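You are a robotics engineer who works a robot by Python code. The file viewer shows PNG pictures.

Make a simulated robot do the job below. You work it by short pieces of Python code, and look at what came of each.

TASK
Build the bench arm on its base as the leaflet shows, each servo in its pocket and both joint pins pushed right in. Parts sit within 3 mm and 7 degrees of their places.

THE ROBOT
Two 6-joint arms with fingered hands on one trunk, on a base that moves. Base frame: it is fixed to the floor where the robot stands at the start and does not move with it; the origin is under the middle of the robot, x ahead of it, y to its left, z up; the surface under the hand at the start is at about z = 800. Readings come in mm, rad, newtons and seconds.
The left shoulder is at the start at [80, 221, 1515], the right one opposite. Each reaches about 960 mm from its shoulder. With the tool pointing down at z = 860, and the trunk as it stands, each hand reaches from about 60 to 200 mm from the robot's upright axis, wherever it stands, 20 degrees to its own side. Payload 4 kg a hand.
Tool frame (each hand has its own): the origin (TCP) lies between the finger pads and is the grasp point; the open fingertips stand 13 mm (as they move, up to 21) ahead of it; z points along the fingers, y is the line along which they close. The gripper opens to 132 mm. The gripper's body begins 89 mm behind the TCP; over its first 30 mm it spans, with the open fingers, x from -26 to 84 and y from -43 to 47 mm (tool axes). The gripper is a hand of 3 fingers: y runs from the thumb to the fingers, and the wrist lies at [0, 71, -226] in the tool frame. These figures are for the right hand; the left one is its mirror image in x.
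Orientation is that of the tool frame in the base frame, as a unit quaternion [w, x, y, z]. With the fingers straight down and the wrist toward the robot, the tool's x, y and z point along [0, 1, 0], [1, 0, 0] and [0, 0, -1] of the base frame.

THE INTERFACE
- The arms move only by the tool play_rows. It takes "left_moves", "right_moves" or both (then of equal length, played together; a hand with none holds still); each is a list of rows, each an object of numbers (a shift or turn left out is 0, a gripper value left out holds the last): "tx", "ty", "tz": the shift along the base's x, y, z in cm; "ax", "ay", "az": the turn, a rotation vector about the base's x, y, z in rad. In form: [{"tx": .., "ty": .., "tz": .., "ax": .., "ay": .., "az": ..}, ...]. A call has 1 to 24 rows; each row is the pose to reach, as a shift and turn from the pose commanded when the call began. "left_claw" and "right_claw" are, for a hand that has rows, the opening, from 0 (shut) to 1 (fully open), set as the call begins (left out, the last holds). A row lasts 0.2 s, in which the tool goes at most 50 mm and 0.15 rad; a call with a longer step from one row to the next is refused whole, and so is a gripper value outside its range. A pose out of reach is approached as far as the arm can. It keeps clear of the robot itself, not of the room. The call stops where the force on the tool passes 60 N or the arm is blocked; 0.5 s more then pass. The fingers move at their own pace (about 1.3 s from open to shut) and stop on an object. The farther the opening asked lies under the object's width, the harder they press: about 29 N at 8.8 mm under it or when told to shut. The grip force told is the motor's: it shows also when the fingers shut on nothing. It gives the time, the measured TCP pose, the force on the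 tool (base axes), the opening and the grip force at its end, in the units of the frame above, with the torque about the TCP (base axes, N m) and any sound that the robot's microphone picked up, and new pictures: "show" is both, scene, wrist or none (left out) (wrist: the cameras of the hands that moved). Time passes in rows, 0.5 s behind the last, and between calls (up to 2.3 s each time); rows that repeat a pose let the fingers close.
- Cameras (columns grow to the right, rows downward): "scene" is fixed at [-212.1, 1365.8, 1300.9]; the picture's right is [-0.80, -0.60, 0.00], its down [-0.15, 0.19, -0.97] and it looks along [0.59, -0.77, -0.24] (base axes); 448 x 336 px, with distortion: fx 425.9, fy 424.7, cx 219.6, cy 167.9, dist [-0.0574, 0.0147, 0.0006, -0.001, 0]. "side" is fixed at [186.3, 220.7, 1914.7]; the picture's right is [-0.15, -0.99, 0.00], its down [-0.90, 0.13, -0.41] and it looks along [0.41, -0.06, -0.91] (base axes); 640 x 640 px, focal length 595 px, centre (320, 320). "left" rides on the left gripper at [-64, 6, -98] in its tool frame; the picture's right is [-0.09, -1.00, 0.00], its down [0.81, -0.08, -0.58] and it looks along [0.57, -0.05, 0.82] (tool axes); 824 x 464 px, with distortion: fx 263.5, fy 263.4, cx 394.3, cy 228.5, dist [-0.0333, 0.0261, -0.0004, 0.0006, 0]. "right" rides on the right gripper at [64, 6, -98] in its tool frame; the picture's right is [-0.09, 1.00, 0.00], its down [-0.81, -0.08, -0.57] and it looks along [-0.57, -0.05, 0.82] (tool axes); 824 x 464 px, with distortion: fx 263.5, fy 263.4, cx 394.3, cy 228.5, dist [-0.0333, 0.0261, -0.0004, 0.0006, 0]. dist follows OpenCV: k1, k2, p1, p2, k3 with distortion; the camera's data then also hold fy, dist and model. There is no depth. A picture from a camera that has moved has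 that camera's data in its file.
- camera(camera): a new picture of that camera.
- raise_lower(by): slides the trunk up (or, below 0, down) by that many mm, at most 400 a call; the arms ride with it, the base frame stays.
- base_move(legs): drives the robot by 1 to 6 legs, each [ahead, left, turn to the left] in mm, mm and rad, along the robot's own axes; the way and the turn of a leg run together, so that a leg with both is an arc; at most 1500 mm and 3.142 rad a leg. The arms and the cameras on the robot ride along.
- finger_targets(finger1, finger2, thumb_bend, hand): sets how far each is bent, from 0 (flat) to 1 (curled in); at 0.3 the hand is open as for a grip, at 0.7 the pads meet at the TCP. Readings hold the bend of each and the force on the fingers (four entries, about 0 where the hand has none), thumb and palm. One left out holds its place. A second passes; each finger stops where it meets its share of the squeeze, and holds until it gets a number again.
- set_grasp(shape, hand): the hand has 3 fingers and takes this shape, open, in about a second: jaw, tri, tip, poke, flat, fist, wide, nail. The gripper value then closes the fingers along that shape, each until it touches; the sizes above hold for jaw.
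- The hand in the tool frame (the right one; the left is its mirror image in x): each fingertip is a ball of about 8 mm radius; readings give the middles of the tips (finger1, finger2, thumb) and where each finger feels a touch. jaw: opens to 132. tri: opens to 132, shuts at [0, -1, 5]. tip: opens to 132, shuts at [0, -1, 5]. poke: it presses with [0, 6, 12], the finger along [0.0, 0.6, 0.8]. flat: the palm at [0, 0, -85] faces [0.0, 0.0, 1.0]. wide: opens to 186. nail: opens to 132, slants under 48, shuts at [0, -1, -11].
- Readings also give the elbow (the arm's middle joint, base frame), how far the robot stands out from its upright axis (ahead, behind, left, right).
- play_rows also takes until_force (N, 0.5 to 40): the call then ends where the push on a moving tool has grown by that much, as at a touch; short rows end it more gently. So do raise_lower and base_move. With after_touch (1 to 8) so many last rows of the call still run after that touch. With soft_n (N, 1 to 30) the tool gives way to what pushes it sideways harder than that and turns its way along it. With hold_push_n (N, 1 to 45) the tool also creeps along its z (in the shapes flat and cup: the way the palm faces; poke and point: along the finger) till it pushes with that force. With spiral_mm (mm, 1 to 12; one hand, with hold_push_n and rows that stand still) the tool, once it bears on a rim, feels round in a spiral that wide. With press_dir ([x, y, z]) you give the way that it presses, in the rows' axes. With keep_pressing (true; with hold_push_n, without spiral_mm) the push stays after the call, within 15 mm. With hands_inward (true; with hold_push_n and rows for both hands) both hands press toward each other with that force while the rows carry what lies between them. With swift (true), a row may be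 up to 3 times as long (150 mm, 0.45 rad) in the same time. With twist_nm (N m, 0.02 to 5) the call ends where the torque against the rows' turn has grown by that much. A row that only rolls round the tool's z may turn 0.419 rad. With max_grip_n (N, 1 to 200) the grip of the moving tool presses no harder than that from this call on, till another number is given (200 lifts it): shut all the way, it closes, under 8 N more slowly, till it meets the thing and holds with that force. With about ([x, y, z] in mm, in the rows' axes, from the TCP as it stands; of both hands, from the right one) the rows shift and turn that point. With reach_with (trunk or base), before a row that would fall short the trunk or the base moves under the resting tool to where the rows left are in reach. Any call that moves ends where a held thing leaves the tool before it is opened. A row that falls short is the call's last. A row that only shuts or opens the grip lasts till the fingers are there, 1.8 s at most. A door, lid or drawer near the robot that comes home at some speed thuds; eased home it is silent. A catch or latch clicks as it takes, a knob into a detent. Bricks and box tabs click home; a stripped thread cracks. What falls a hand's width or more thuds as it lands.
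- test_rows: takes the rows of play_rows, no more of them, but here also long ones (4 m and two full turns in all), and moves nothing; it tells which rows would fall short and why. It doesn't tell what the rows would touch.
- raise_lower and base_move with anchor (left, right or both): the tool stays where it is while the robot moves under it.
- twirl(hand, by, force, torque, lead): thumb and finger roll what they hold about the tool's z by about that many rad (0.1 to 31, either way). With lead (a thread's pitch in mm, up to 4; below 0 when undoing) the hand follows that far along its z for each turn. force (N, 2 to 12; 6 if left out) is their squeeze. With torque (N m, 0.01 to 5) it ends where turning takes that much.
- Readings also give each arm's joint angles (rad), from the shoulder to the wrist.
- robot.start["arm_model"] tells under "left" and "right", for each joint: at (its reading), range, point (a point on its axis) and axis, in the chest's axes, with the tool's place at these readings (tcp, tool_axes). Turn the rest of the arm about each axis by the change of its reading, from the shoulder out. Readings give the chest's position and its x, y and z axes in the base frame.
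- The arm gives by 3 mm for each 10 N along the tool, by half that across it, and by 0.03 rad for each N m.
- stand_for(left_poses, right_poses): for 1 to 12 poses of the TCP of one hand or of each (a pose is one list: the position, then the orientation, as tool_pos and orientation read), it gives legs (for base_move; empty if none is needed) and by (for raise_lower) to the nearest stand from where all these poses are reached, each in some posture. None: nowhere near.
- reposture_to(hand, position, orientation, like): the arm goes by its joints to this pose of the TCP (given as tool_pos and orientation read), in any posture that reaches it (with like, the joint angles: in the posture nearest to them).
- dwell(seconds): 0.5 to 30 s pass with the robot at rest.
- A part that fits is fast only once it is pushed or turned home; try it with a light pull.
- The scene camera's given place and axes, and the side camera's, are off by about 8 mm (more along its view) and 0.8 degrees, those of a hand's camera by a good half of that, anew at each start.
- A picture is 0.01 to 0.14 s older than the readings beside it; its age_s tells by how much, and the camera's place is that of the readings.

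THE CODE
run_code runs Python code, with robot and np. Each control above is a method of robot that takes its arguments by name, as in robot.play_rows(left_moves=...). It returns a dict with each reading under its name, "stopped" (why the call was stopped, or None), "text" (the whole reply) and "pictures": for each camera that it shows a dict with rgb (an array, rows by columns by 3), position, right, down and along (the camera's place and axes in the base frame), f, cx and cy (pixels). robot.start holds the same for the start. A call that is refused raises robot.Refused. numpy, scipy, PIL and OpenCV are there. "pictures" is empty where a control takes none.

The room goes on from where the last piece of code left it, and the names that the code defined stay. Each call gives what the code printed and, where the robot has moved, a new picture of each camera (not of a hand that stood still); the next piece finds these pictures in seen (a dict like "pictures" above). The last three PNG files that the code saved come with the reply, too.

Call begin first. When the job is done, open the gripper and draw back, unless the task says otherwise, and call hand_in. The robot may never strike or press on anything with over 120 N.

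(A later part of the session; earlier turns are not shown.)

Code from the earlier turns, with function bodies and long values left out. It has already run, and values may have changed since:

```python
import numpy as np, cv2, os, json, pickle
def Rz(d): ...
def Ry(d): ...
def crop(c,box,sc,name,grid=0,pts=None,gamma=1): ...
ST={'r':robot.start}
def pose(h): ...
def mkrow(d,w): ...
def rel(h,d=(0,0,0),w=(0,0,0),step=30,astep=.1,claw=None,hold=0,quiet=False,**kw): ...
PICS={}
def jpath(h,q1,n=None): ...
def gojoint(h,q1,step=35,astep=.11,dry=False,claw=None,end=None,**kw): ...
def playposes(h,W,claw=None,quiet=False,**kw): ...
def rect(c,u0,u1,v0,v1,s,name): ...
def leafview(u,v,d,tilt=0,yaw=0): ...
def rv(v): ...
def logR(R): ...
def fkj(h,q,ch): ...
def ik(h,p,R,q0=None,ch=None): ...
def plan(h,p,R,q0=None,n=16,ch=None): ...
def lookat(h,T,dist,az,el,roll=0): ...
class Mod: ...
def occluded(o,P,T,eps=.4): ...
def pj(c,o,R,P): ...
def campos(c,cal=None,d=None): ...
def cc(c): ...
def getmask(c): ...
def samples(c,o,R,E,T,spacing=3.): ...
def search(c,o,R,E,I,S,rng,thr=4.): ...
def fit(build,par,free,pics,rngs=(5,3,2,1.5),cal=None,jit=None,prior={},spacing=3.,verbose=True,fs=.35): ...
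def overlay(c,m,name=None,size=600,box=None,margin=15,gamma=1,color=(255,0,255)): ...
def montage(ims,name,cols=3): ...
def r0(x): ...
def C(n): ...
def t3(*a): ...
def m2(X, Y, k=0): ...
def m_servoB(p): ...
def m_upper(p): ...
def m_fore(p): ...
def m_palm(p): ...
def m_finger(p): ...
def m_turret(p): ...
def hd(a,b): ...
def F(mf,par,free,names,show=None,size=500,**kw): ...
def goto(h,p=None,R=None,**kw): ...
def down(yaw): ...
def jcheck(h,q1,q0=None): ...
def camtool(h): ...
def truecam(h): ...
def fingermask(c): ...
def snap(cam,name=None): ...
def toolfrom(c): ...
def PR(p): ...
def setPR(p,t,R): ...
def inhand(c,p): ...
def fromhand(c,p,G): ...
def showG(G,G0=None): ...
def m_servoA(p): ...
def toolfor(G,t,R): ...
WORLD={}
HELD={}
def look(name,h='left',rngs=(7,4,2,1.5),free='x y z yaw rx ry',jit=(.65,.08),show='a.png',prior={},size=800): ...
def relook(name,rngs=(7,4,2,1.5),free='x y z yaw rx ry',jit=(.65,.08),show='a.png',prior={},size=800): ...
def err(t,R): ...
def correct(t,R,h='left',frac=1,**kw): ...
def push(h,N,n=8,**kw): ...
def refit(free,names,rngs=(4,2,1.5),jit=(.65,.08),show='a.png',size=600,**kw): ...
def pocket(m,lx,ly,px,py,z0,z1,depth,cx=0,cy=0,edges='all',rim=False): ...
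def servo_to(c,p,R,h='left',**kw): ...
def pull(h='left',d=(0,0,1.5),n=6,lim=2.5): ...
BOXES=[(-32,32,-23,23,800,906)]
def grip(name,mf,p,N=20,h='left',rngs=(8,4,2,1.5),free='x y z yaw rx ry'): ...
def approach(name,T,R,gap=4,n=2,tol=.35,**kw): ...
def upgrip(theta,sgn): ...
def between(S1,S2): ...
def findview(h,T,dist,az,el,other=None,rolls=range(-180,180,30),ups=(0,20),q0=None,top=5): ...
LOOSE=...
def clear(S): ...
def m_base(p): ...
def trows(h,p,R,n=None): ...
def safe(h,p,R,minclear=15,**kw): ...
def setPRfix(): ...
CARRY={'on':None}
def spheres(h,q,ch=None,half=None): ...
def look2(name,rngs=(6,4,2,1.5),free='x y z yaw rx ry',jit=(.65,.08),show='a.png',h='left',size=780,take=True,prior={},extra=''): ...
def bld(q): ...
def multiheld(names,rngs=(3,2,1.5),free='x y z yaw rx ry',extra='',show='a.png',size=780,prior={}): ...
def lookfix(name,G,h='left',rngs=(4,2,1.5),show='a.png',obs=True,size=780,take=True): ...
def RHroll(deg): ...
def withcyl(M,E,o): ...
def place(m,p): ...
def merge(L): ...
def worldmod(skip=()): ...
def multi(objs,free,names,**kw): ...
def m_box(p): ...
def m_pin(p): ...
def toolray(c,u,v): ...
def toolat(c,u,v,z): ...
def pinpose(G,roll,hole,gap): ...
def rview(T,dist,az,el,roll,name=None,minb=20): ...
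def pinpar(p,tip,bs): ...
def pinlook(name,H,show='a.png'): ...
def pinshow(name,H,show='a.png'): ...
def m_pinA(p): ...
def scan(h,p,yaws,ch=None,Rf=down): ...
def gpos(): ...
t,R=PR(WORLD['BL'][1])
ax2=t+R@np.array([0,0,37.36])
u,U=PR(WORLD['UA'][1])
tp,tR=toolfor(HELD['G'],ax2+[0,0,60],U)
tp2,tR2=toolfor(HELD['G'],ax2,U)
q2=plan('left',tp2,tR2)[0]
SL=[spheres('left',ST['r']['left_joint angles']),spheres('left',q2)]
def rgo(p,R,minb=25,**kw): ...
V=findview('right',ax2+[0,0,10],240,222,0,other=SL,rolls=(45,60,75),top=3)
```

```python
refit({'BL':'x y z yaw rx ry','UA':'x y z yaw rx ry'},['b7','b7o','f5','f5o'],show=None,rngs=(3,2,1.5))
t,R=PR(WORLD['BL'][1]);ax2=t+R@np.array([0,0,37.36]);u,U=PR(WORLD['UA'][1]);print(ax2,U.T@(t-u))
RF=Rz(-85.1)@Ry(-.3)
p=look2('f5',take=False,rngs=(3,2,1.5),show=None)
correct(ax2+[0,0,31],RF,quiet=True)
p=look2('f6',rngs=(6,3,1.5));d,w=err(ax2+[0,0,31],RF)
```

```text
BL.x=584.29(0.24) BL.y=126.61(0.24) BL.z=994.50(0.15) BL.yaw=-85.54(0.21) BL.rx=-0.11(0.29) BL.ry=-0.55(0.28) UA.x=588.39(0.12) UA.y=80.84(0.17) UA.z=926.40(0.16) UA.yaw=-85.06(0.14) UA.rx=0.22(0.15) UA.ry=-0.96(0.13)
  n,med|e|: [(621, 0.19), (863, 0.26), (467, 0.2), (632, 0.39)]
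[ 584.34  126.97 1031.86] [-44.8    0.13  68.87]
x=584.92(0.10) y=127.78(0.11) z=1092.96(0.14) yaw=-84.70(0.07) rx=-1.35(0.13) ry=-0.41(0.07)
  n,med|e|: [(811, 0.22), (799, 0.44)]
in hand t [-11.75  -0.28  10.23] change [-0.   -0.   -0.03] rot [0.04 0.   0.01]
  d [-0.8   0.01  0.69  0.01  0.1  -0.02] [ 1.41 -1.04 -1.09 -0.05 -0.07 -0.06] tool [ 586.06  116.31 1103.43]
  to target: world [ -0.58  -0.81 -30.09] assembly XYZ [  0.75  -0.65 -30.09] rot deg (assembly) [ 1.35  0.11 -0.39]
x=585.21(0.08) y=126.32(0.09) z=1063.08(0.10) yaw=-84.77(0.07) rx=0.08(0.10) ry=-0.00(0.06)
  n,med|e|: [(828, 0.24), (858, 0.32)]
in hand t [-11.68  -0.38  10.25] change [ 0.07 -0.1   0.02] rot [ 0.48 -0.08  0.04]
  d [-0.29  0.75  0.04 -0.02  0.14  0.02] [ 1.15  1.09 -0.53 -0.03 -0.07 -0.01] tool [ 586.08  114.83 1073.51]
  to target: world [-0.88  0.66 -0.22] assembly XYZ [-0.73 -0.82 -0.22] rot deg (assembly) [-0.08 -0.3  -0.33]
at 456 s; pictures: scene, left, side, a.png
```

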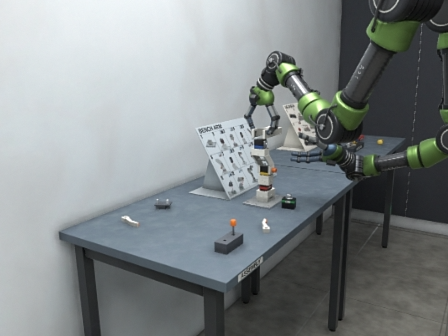

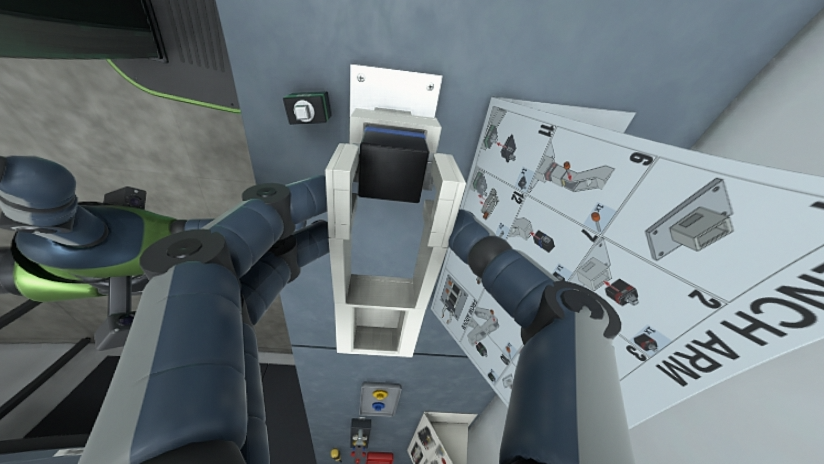

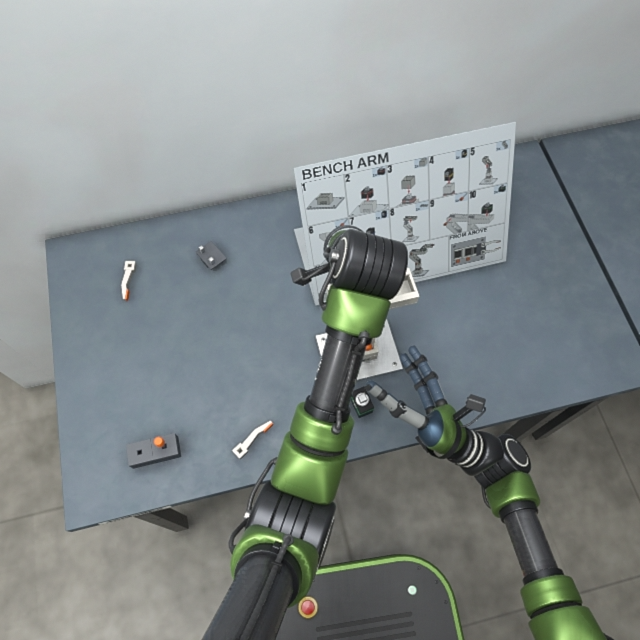

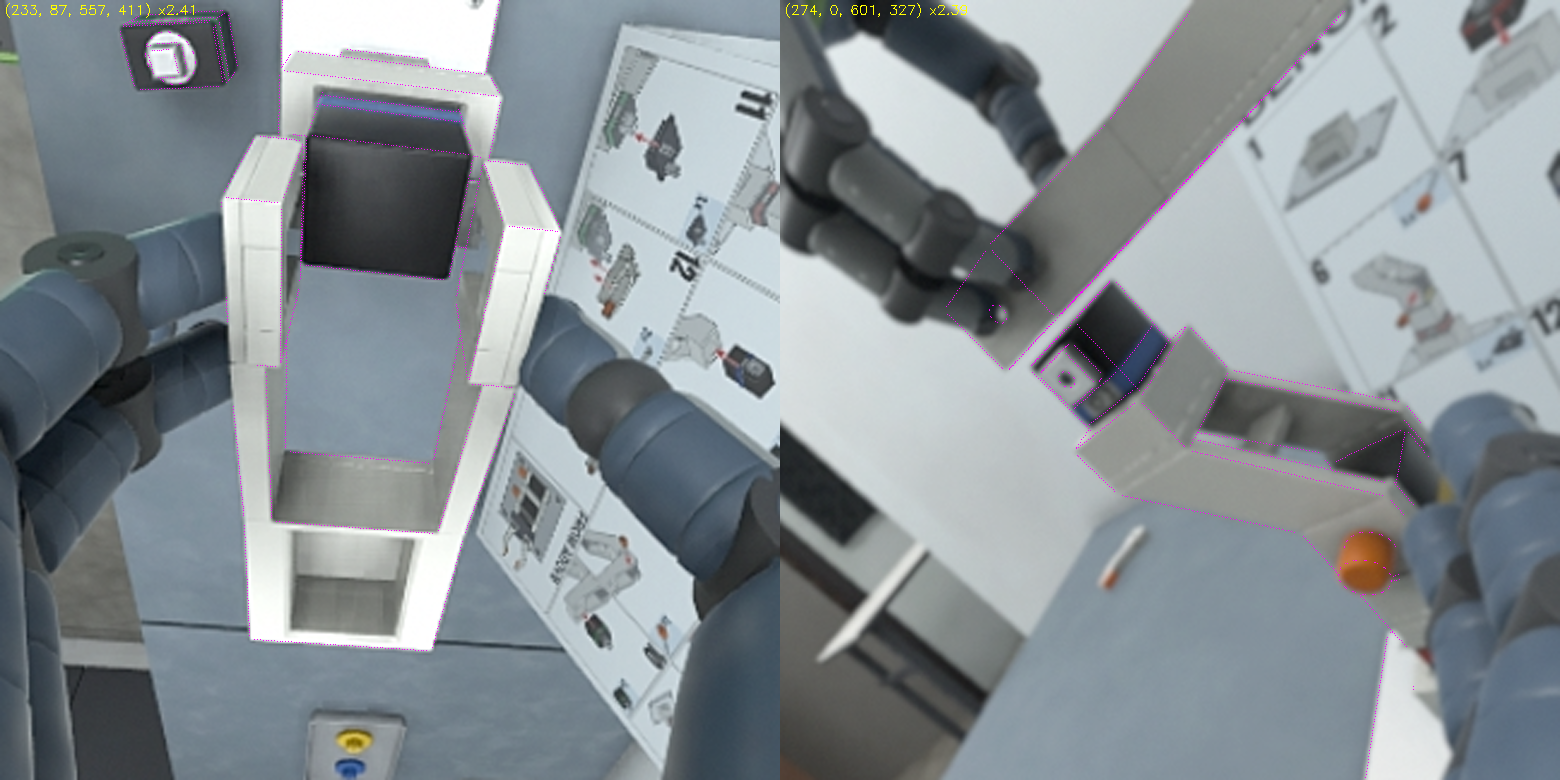

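```python
rel('left',[-.8,.6,0],w=[0,0,np.radians(-.3)],hold=1,quiet=True)
r=rel('left',[0,0,-7],step=.8,until_force=3,hold=1)
p=look2('f7',rngs=(5,3,1.5));d,w=err(ax2,RF)
```

```text
t=458.9 stop=None | l p=[584.8, 116.5, 1064.2] F=[1.1, 0.3, -0.6] T=[0.09, 0.01, 0.04] w=47.6 g=28.0
x=584.11(0.08) y=127.76(0.10) z=1055.43(0.15) yaw=-85.18(0.07) rx=0.14(0.16) ry=-0.08(0.07)
  n,med|e|: [(845, 0.22), (694, 0.41)]
in hand t [-11.63  -0.34  10.38] change [0.06 0.03 0.13] rot [-0.44  0.05 -0.03]
  d [-0.   -0.39  0.25  0.01  0.08  0.02] [ 1.32  1.07 -0.69 -0.03 -0.07 -0.  ] tool [ 584.82  116.32 1066.  ]
  to target: world [  0.23  -0.79 -23.57] assembly XYZ [  0.81   0.16 -23.57] rot deg (assembly) [-0.14 -0.22  0.08]
at 459 s; pictures: scene, left, side, a.png
```

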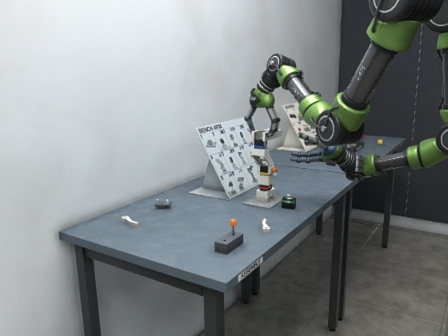

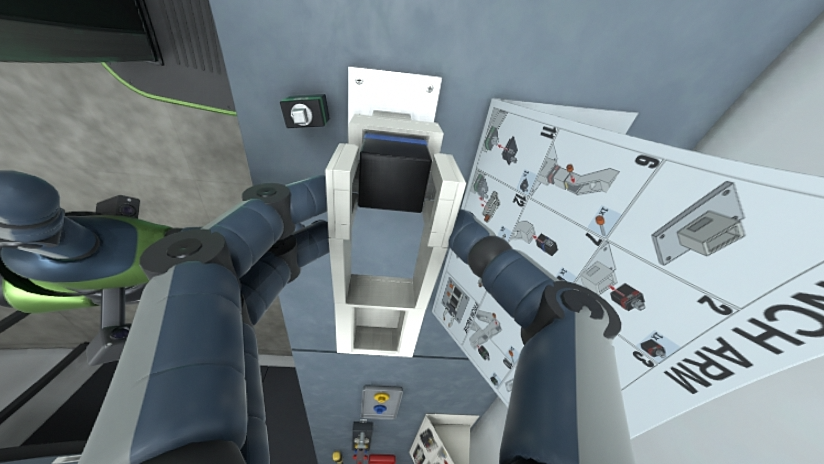

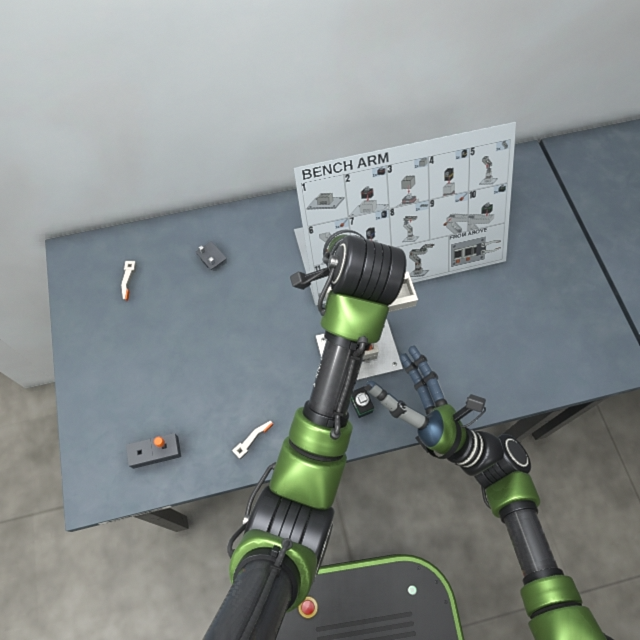

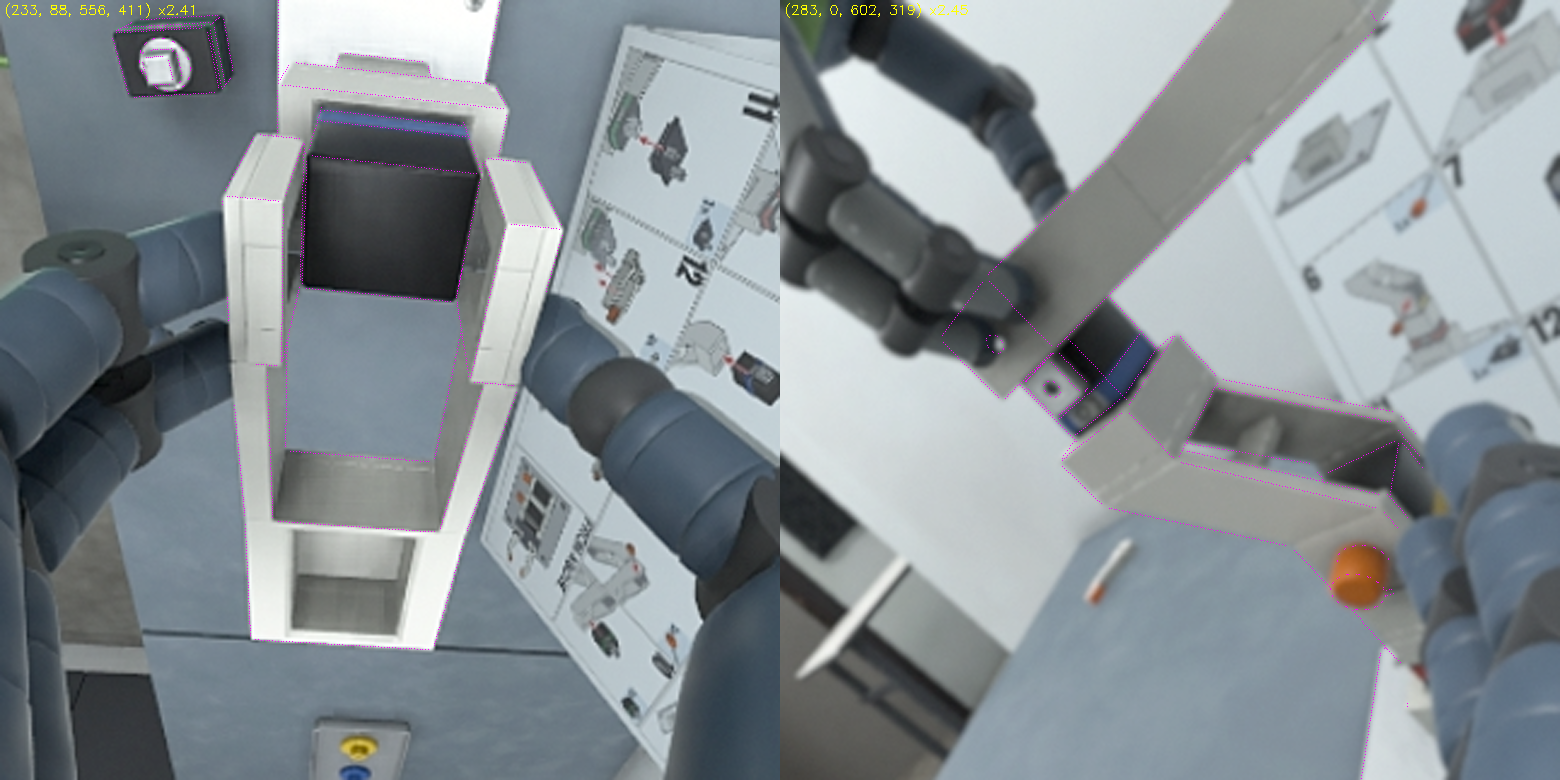

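```python
rel('left',[.1,-.6,0],hold=1,quiet=True)
r=rel('left',[0,0,-26],step=1.1,until_force=4)
p=look2('f8',rngs=(6,3,1.5));d,w=err(ax2,RF)
```

```text
t=464.5 stop=None | l p=[584.3, 117.6, 1040.7] F=[0.4, 0.1, 1.8] T=[-0.03, -0.04, -0.07] w=47.6 g=28.1
x=583.56(0.12) y=126.55(0.09) z=1031.70(0.14) yaw=-85.42(0.07) rx=0.36(0.12) ry=-0.32(0.06)
  n,med|e|: [(838, 0.23), (744, 0.41)]
in hand t [-11.68  -0.64  10.2 ] change [-0.06 -0.29 -0.18] rot [0.05 0.24 0.21]
  d [-0.51  0.21  1.01  0.11 -0.03 -0.04] [ 1.11  0.55 -0.32  0.06 -0.06  0.  ] tool [ 583.95  115.03 1042.08]
  to target: world [0.78 0.42 0.17] assembly XYZ [-0.35  0.81  0.17] rot deg (assembly) [-0.36  0.02  0.32]
at 464 s; pictures: scene, left, side, a.png
```

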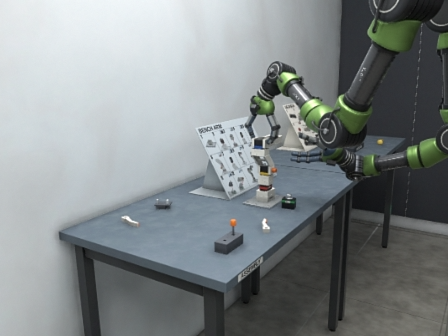

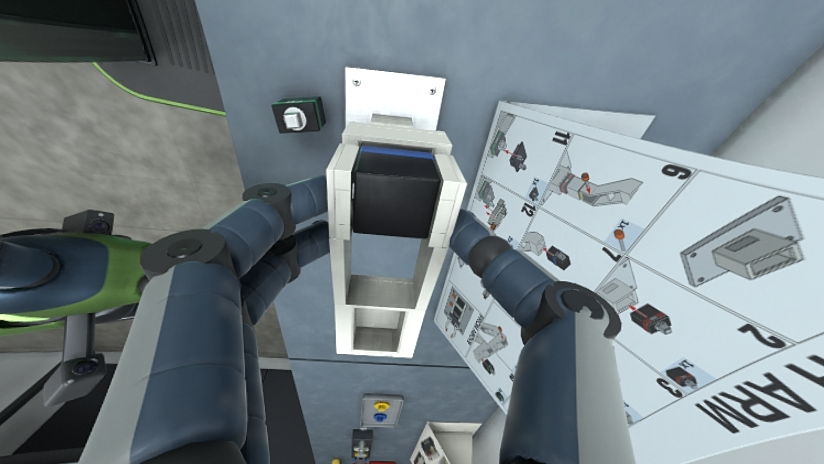

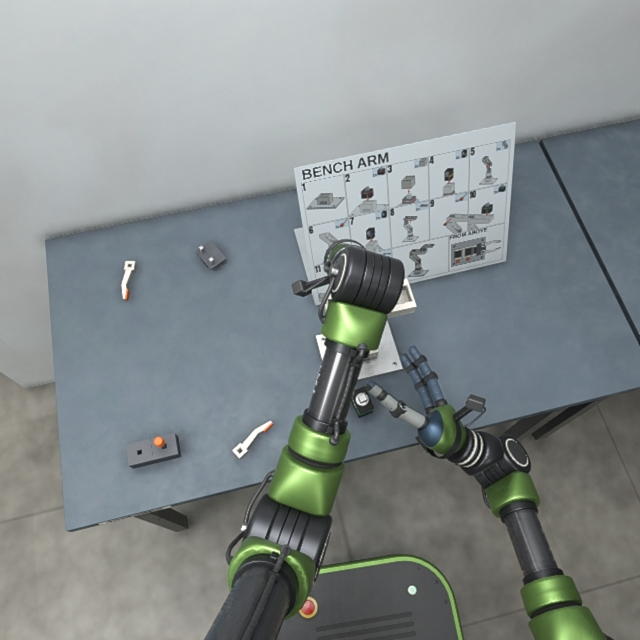

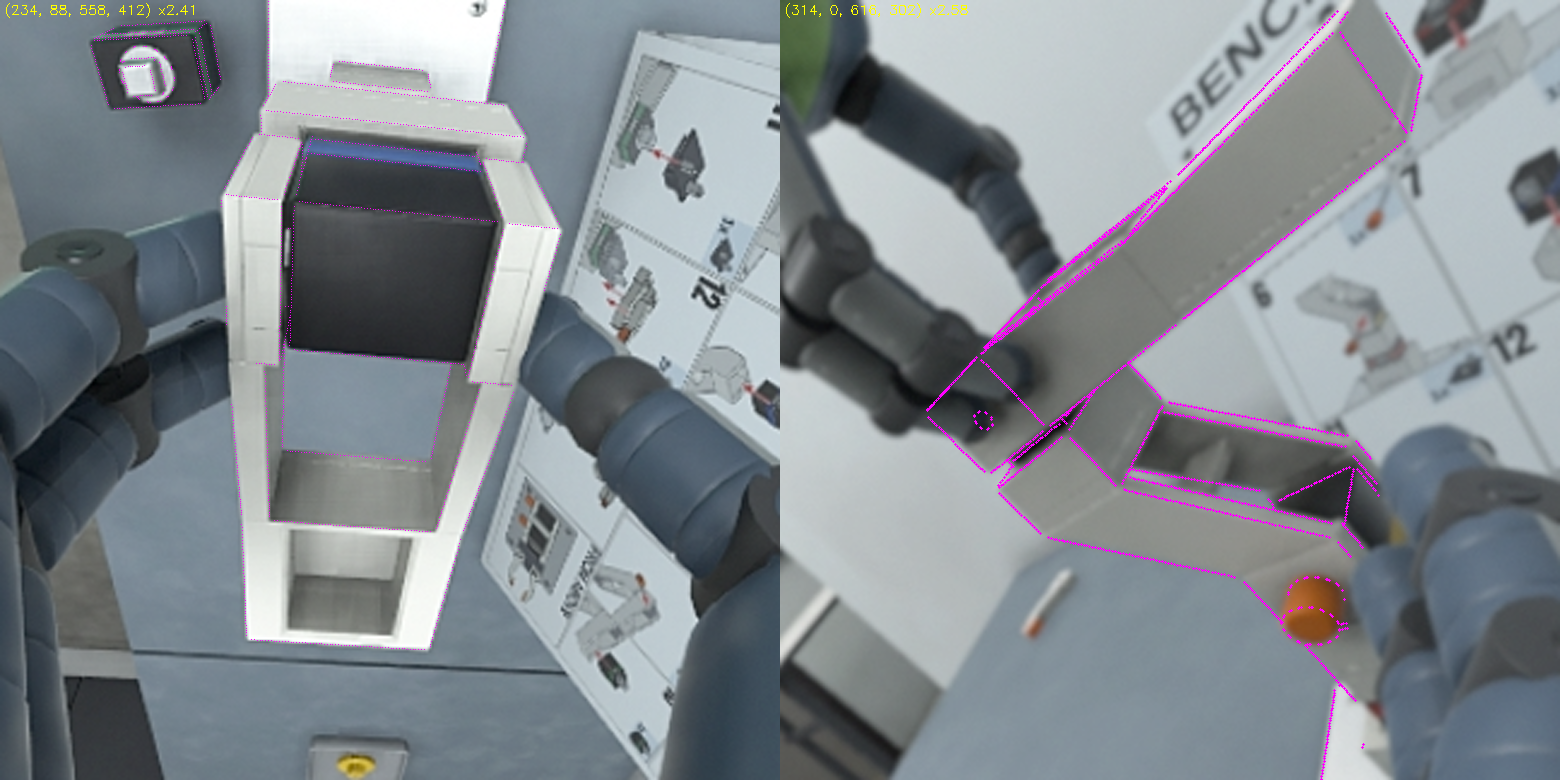

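```python
r=push('left',6,n=6)
r=rel('left',[0,0,1],hold=1)
r=rel('left',claw=.46,hold=4);print(r['left_fingertips'],r['left_finger forces'])
CARRY['on']=None
p=look2('f9',rngs=(7,4,2,1.5));d,w=err(ax2,RF)
```

```text
t=465.8 stop=None | l p=[584.2, 117.7, 1040.2] F=[0.1, 0.6, 5.5] T=[0.06, -0.04, -0.08] w=47.9 g=27.8
[]
t=466.3 stop=None | l p=[584.1, 117.5, 1040.3] F=[0.4, 1.4, 2.9] T=[0.0, 0.0, -0.01] w=47.9 g=28.6
t=468.7 stop=None | l p=[584.5, 117.3, 1039.3] F=[0.3, 0.1, -0.7] T=[0.01, -0.03, 0.01] w=60.0 g=0.2
[[-11.6, 37.7, 4.5], [12.4, 38.5, 4.5], [-0.6, -38.5, 4.0]] [0.1, 0.0, 0.1, 0.0, 0.0, 0.0]
x=584.20(0.07) y=126.53(0.09) z=1031.52(0.13) yaw=-85.63(0.07) rx=0.31(0.12) ry=-0.41(0.06)
  n,med|e|: [(884, 0.22), (756, 0.42)]
in hand t [-11.7   -1.16   9.53] change [-0.02 -0.52 -0.66] rot [0.02 0.02 0.2 ]
  d [-1.16  1.15  0.9   0.03  0.12  0.01] [ 1.09  0.72 -0.4   0.02 -0.08  0.  ] tool [ 584.09  114.94 1041.25]
  to target: world [0.13 0.44 0.34] assembly XYZ [-0.43  0.17  0.34] rot deg (assembly) [-0.31  0.11  0.53]
at 469 s; pictures: scene, left, side, a.png
```

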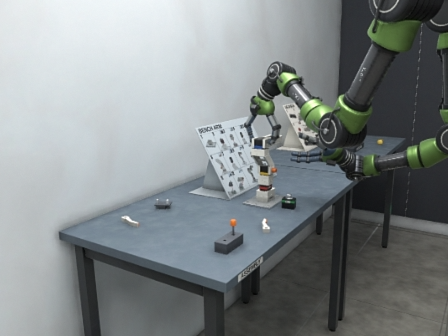

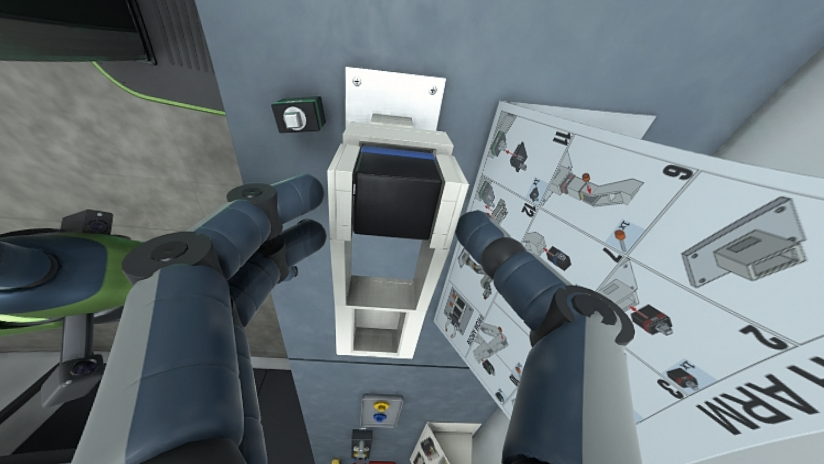

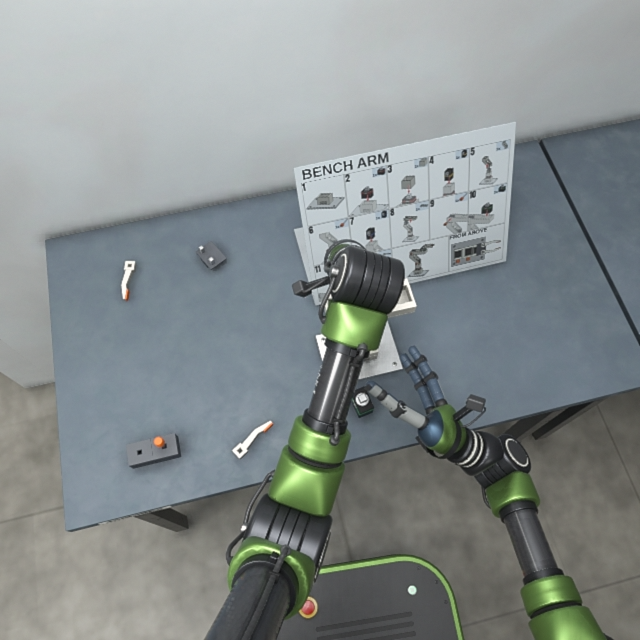

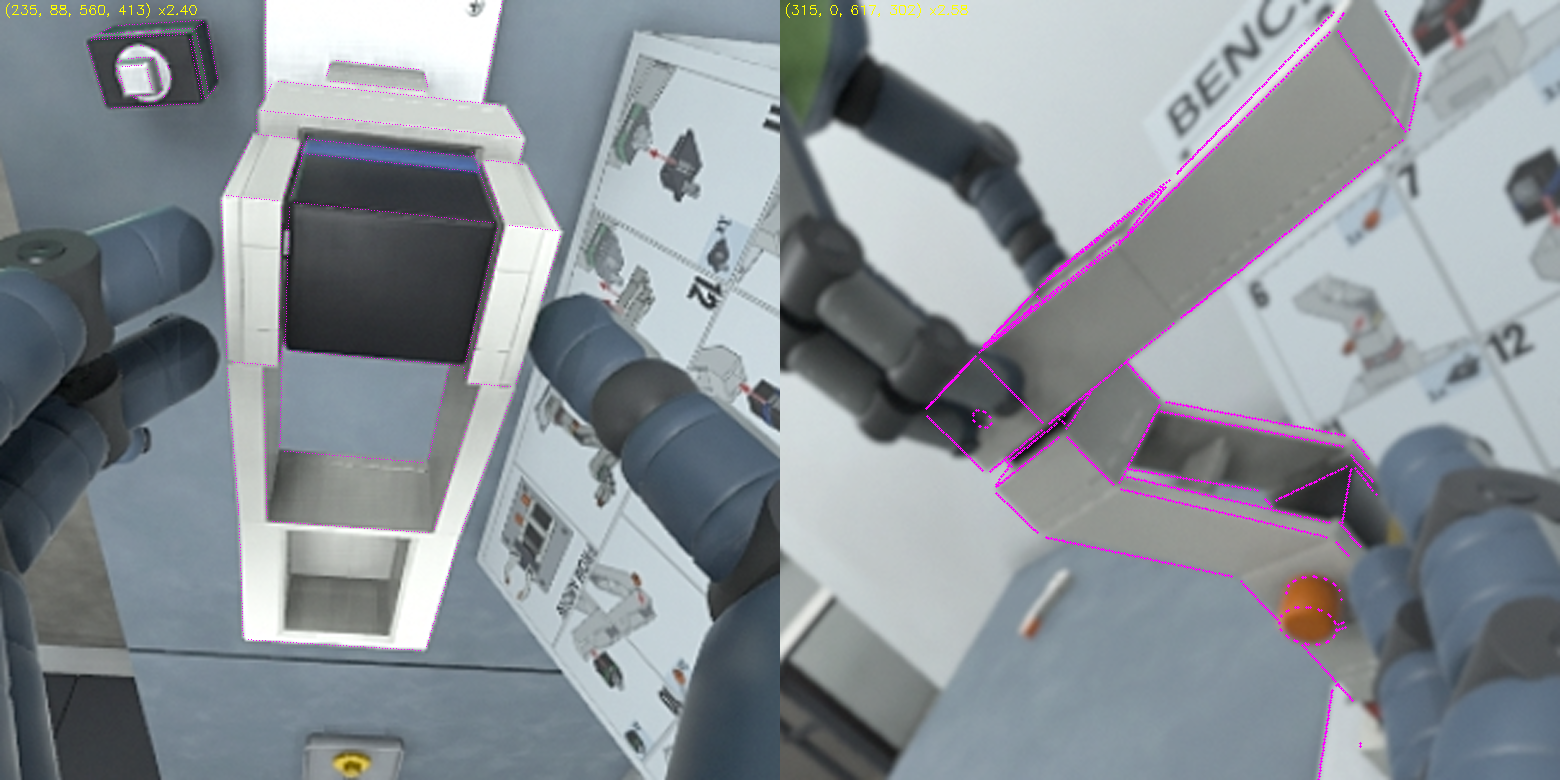

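```python
WORLD['FA']=(m_fore,dict(HELD['p']))
rel('left',claw=.55,hold=2,quiet=True)
rel('left',[0,0,55],step=7,hold=1)
snap('left','f10');snap('right','f10o')
refit({'FA':'x y z yaw rx ry'},['f10','f10o'],size=750)
BOXES.append((-62,79,-27,27,1015,1048))
f,FR=PR(WORLD['FA'][1]);H2=f+FR@np.array([0,-26.5,0]);print(H2)
print(WORLD['P1'][1])
```

```text
t=471.9 stop=None | l p=[583.6, 116.8, 1093.0] F=[-0.5, -0.3, -1.0] T=[0.0, 0.01, -0.06] w=71.3 g=0.0
FA.x=583.62(0.11) FA.y=126.53(0.11) FA.z=1031.04(0.15) FA.yaw=-85.55(0.08) FA.rx=0.32(0.14) FA.ry=-0.45(0.07)
  n,med|e|: [(699, 0.21), (812, 0.42)]
[ 557.2   124.48 1030.9 ]
{'x': 454.4563496129039, 'y': 468.53217124199637, 'z': 859.7572185710884, 'yaw': 0.0, 'rx': -0.10198487947750724, 'ry': -0.14244828075046598, 'rh': 7.86342716154491, 'rs': 2.8734164459624125, 'H': 14.63951687737573, 'ch': 0.7, 'L': 54.0}
at 472 s; pictures: scene, left, side, a.png
```

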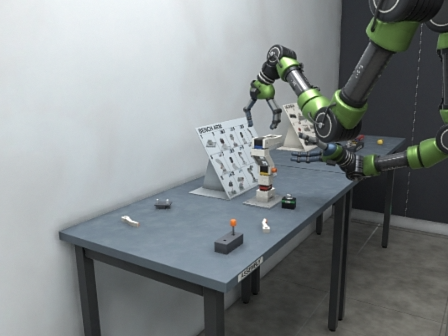

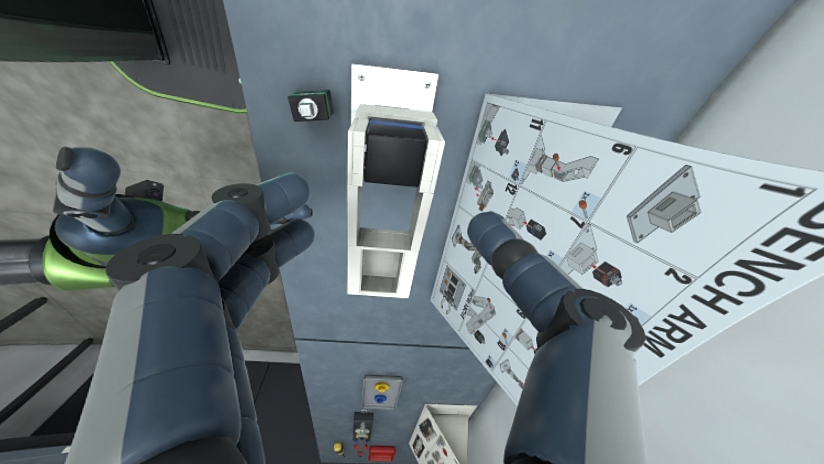

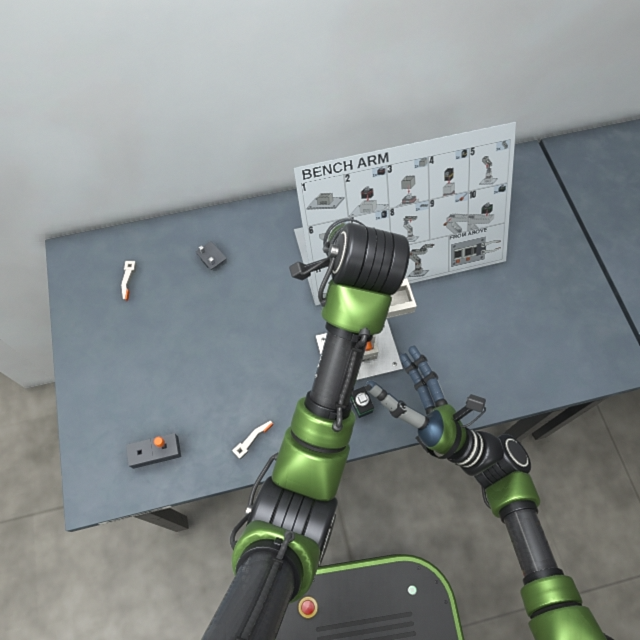

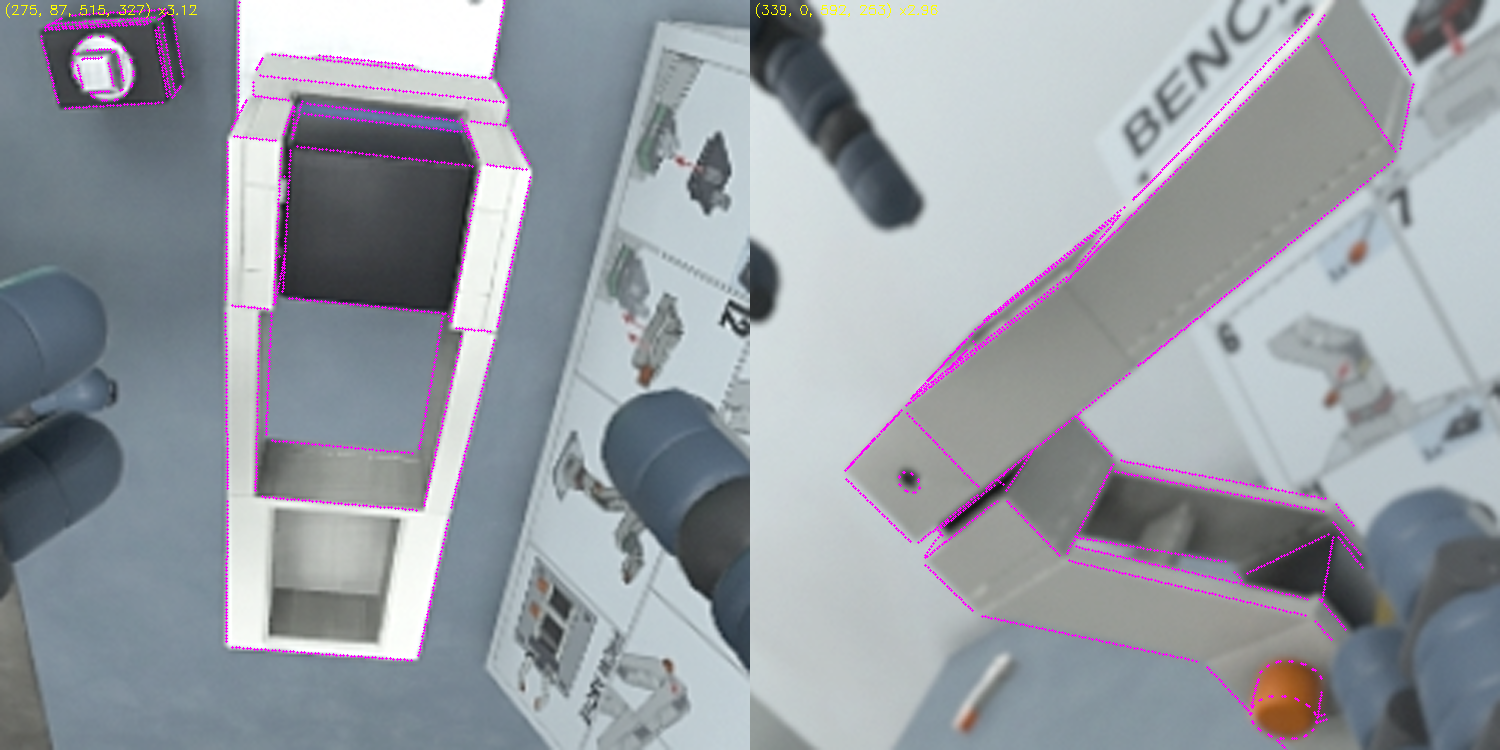

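```python
p,R=pose('right');rgo(p+[-10,-120,10],R)
safe('left',np.array([540,330,1120.]),down(205),step=25)
P1=WORLD['P1'][1];RG=down(135)
pt=np.array([P1['x'],P1['y'],1010.])
q1,e,mg=ik('left',pt,RG,[.3,.2,0,1.8,.5,-1.6,2.2]);print(q1,e,mg)
if jcheck('left',q1)>30: gojoint('left',q1,end=(pt,RG),claw=.2)
LOOSE.pop('PIN')
safe('left',pt+[0,0,-100],RG,step=15,hold=2)
c=snap('left','p0');refit({'P1':'x y'},['p0'],rngs=(7,4,2,1.5),size=700)
```

```text
gap to left 85
t=473.7 stop=None | r p=[460.1, -61.4, 1024.3] F=[0.2, 1.5, -0.6] T=[-0.01, 0.01, -0.02] w=131.8 g=0.0
t=476.4 stop=None | l p=[541.2, 328.2, 1120.5] F=[0.3, 0.5, 1.0] T=[-0.03, 0.02, 0.0] w=71.2 g=0.1
[ 0.47  0.11  0.    2.05  0.68 -1.83  2.19] 0.00017229825707175587 0.17669044451061255
jpath min [ 454.45  287.56 1010.  ] max [ 640.17  499.76 1147.76] clear 119 PIN
t=485.4 stop=None | l p=[453.7, 470.1, 1010.5] F=[-0.5, -0.6, -0.3] T=[0.03, 0.01, 0.02] w=24.9 g=0.0
t=487.5 stop=None | l p=[456.4, 467.9, 909.1] F=[-0.4, -0.4, -0.5] T=[0.03, 0.03, -0.01] w=24.9 g=0.0
P1.x=454.49(0.17) P1.y=468.70(0.25)
  n,med|e|: [(687, 0.29)]
at 488 s; pictures: scene, right, left, side, a.png
```

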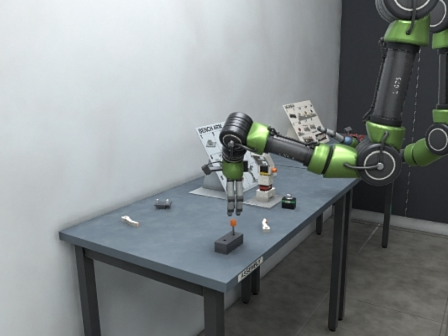

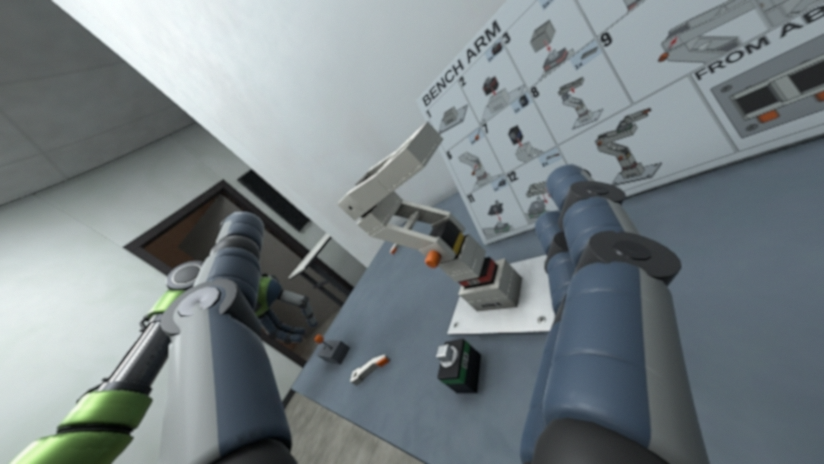

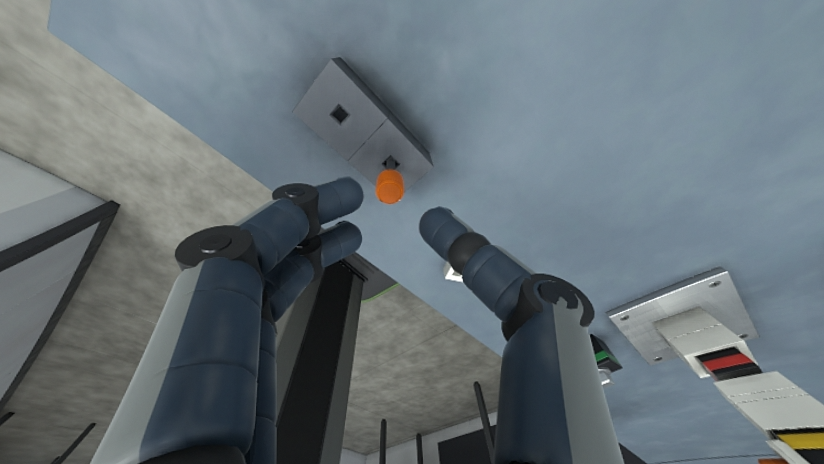

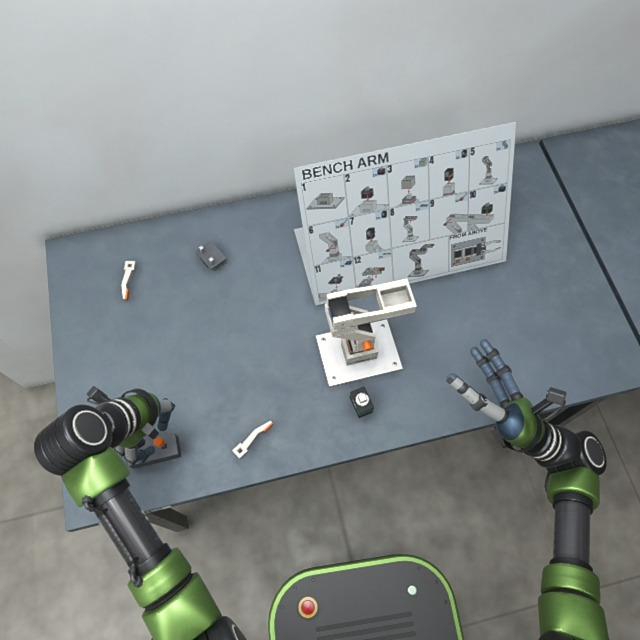

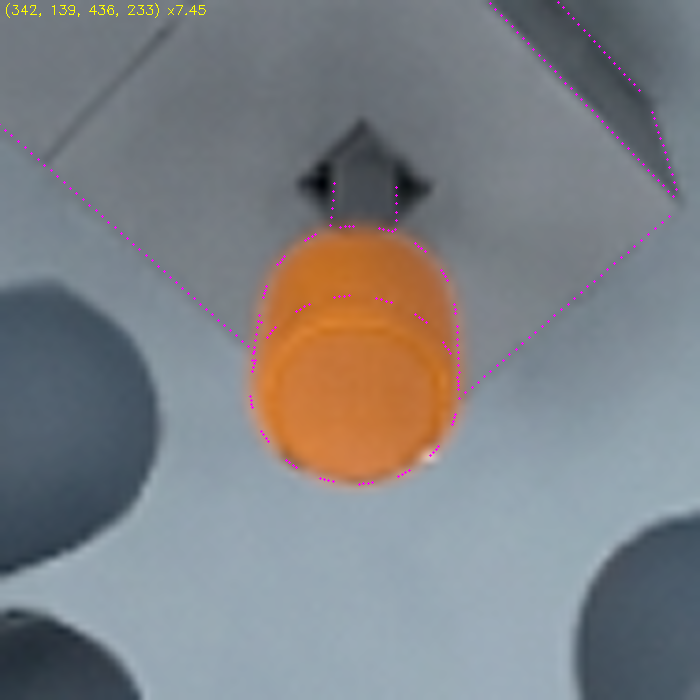

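```python
P1=WORLD['P1'][1]
def pint(): return np.array([P1['x'],P1['y'],P1['z']])-RG@np.array([0,2.8,12])
servo_to(PICS['p0'],pint()+[0,0,16],RG,step=5,hold=1)
c=snap('left','p1');refit({'P1':'x y'},['p1'],rngs=(6,3,1.5),show=None)
servo_to(c,pint(),RG,step=2.5,until_force=3,hold=1)
c=snap('left','p2');refit({'P1':'x y'},['p2'],rngs=(6,3,1.5),size=700)
print('pin in tool',inhand(c,P1)[0])
```

```text
t=488.9 stop=None | l p=[456.8, 465.7, 888.4] F=[0.9, -0.6, -0.5] T=[0.0, 0.0, 0.02] w=24.9 g=0.0
P1.x=454.69(0.14) P1.y=469.11(0.21)
  n,med|e|: [(652, 0.28)]
t=490.9 stop=None | l p=[457.9, 468.9, 872.6] F=[0.2, -0.8, -0.5] T=[-0.02, -0.03, -0.01] w=24.9 g=0.0
P1.x=454.73(0.12) P1.y=469.15(0.16)
  n,med|e|: [(672, 0.27)]
pin in tool [ 0.91  2.76 12.12]
at 491 s; pictures: scene, left, side, a.png
```

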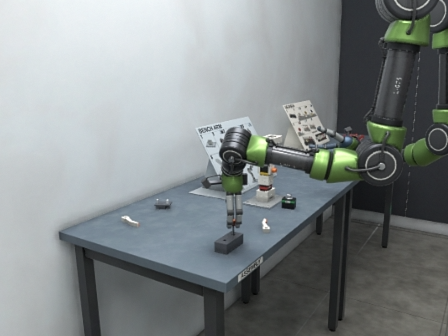

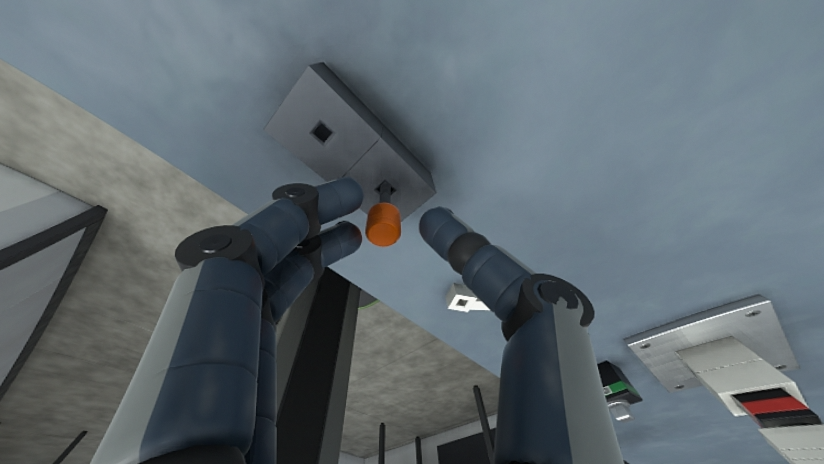

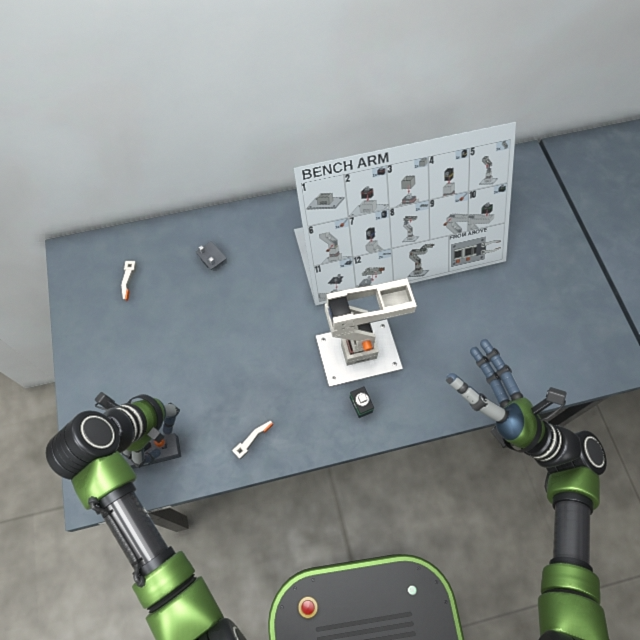

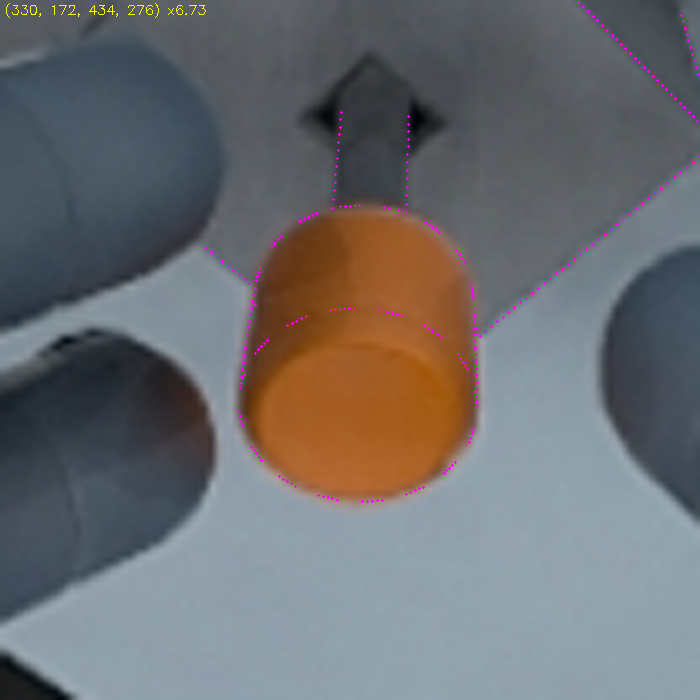

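```python
rel('left',RG@np.array([.8,0,0]),hold=1,quiet=True)
r=rel('left',claw=0,hold=8,max_grip_n=6);print(r['left_fingertips'],r['left_finger forces'])
r=rel('left',claw=0,hold=4,max_grip_n=18);print(r['left_fingertips'],r['left_finger forces'])
c=snap('left','p3');crop(c,(320,140,460,280),6,'a.png',gamma=.8);pass
```

```text
t=494.2 stop=None | l p=[456.5, 467.9, 871.6] F=[-0.5, -0.7, 0.4] T=[0.0, 0.01, -0.03] w=7.8 g=6.0
[[-12.4, 8.9, 5.0], [11.8, 11.7, 4.8], [0.3, -11.6, 2.3]] [2.7, 4.3, 0.0, 0.0, 5.1, 0.0]
t=495.3 stop=None | l p=[456.4, 468.0, 871.5] F=[-0.2, 0.1, -0.6] T=[0.0, 0.04, 0.0] w=6.9 g=18.2
[[-11.8, 6.5, 3.8], [11.8, 11.7, 4.8], [-0.4, -10.1, 4.1]] [8.3, 11.9, 0.2, 0.1, 15.8, 0.0]
at 495 s; pictures: scene, left, side, a.png
```

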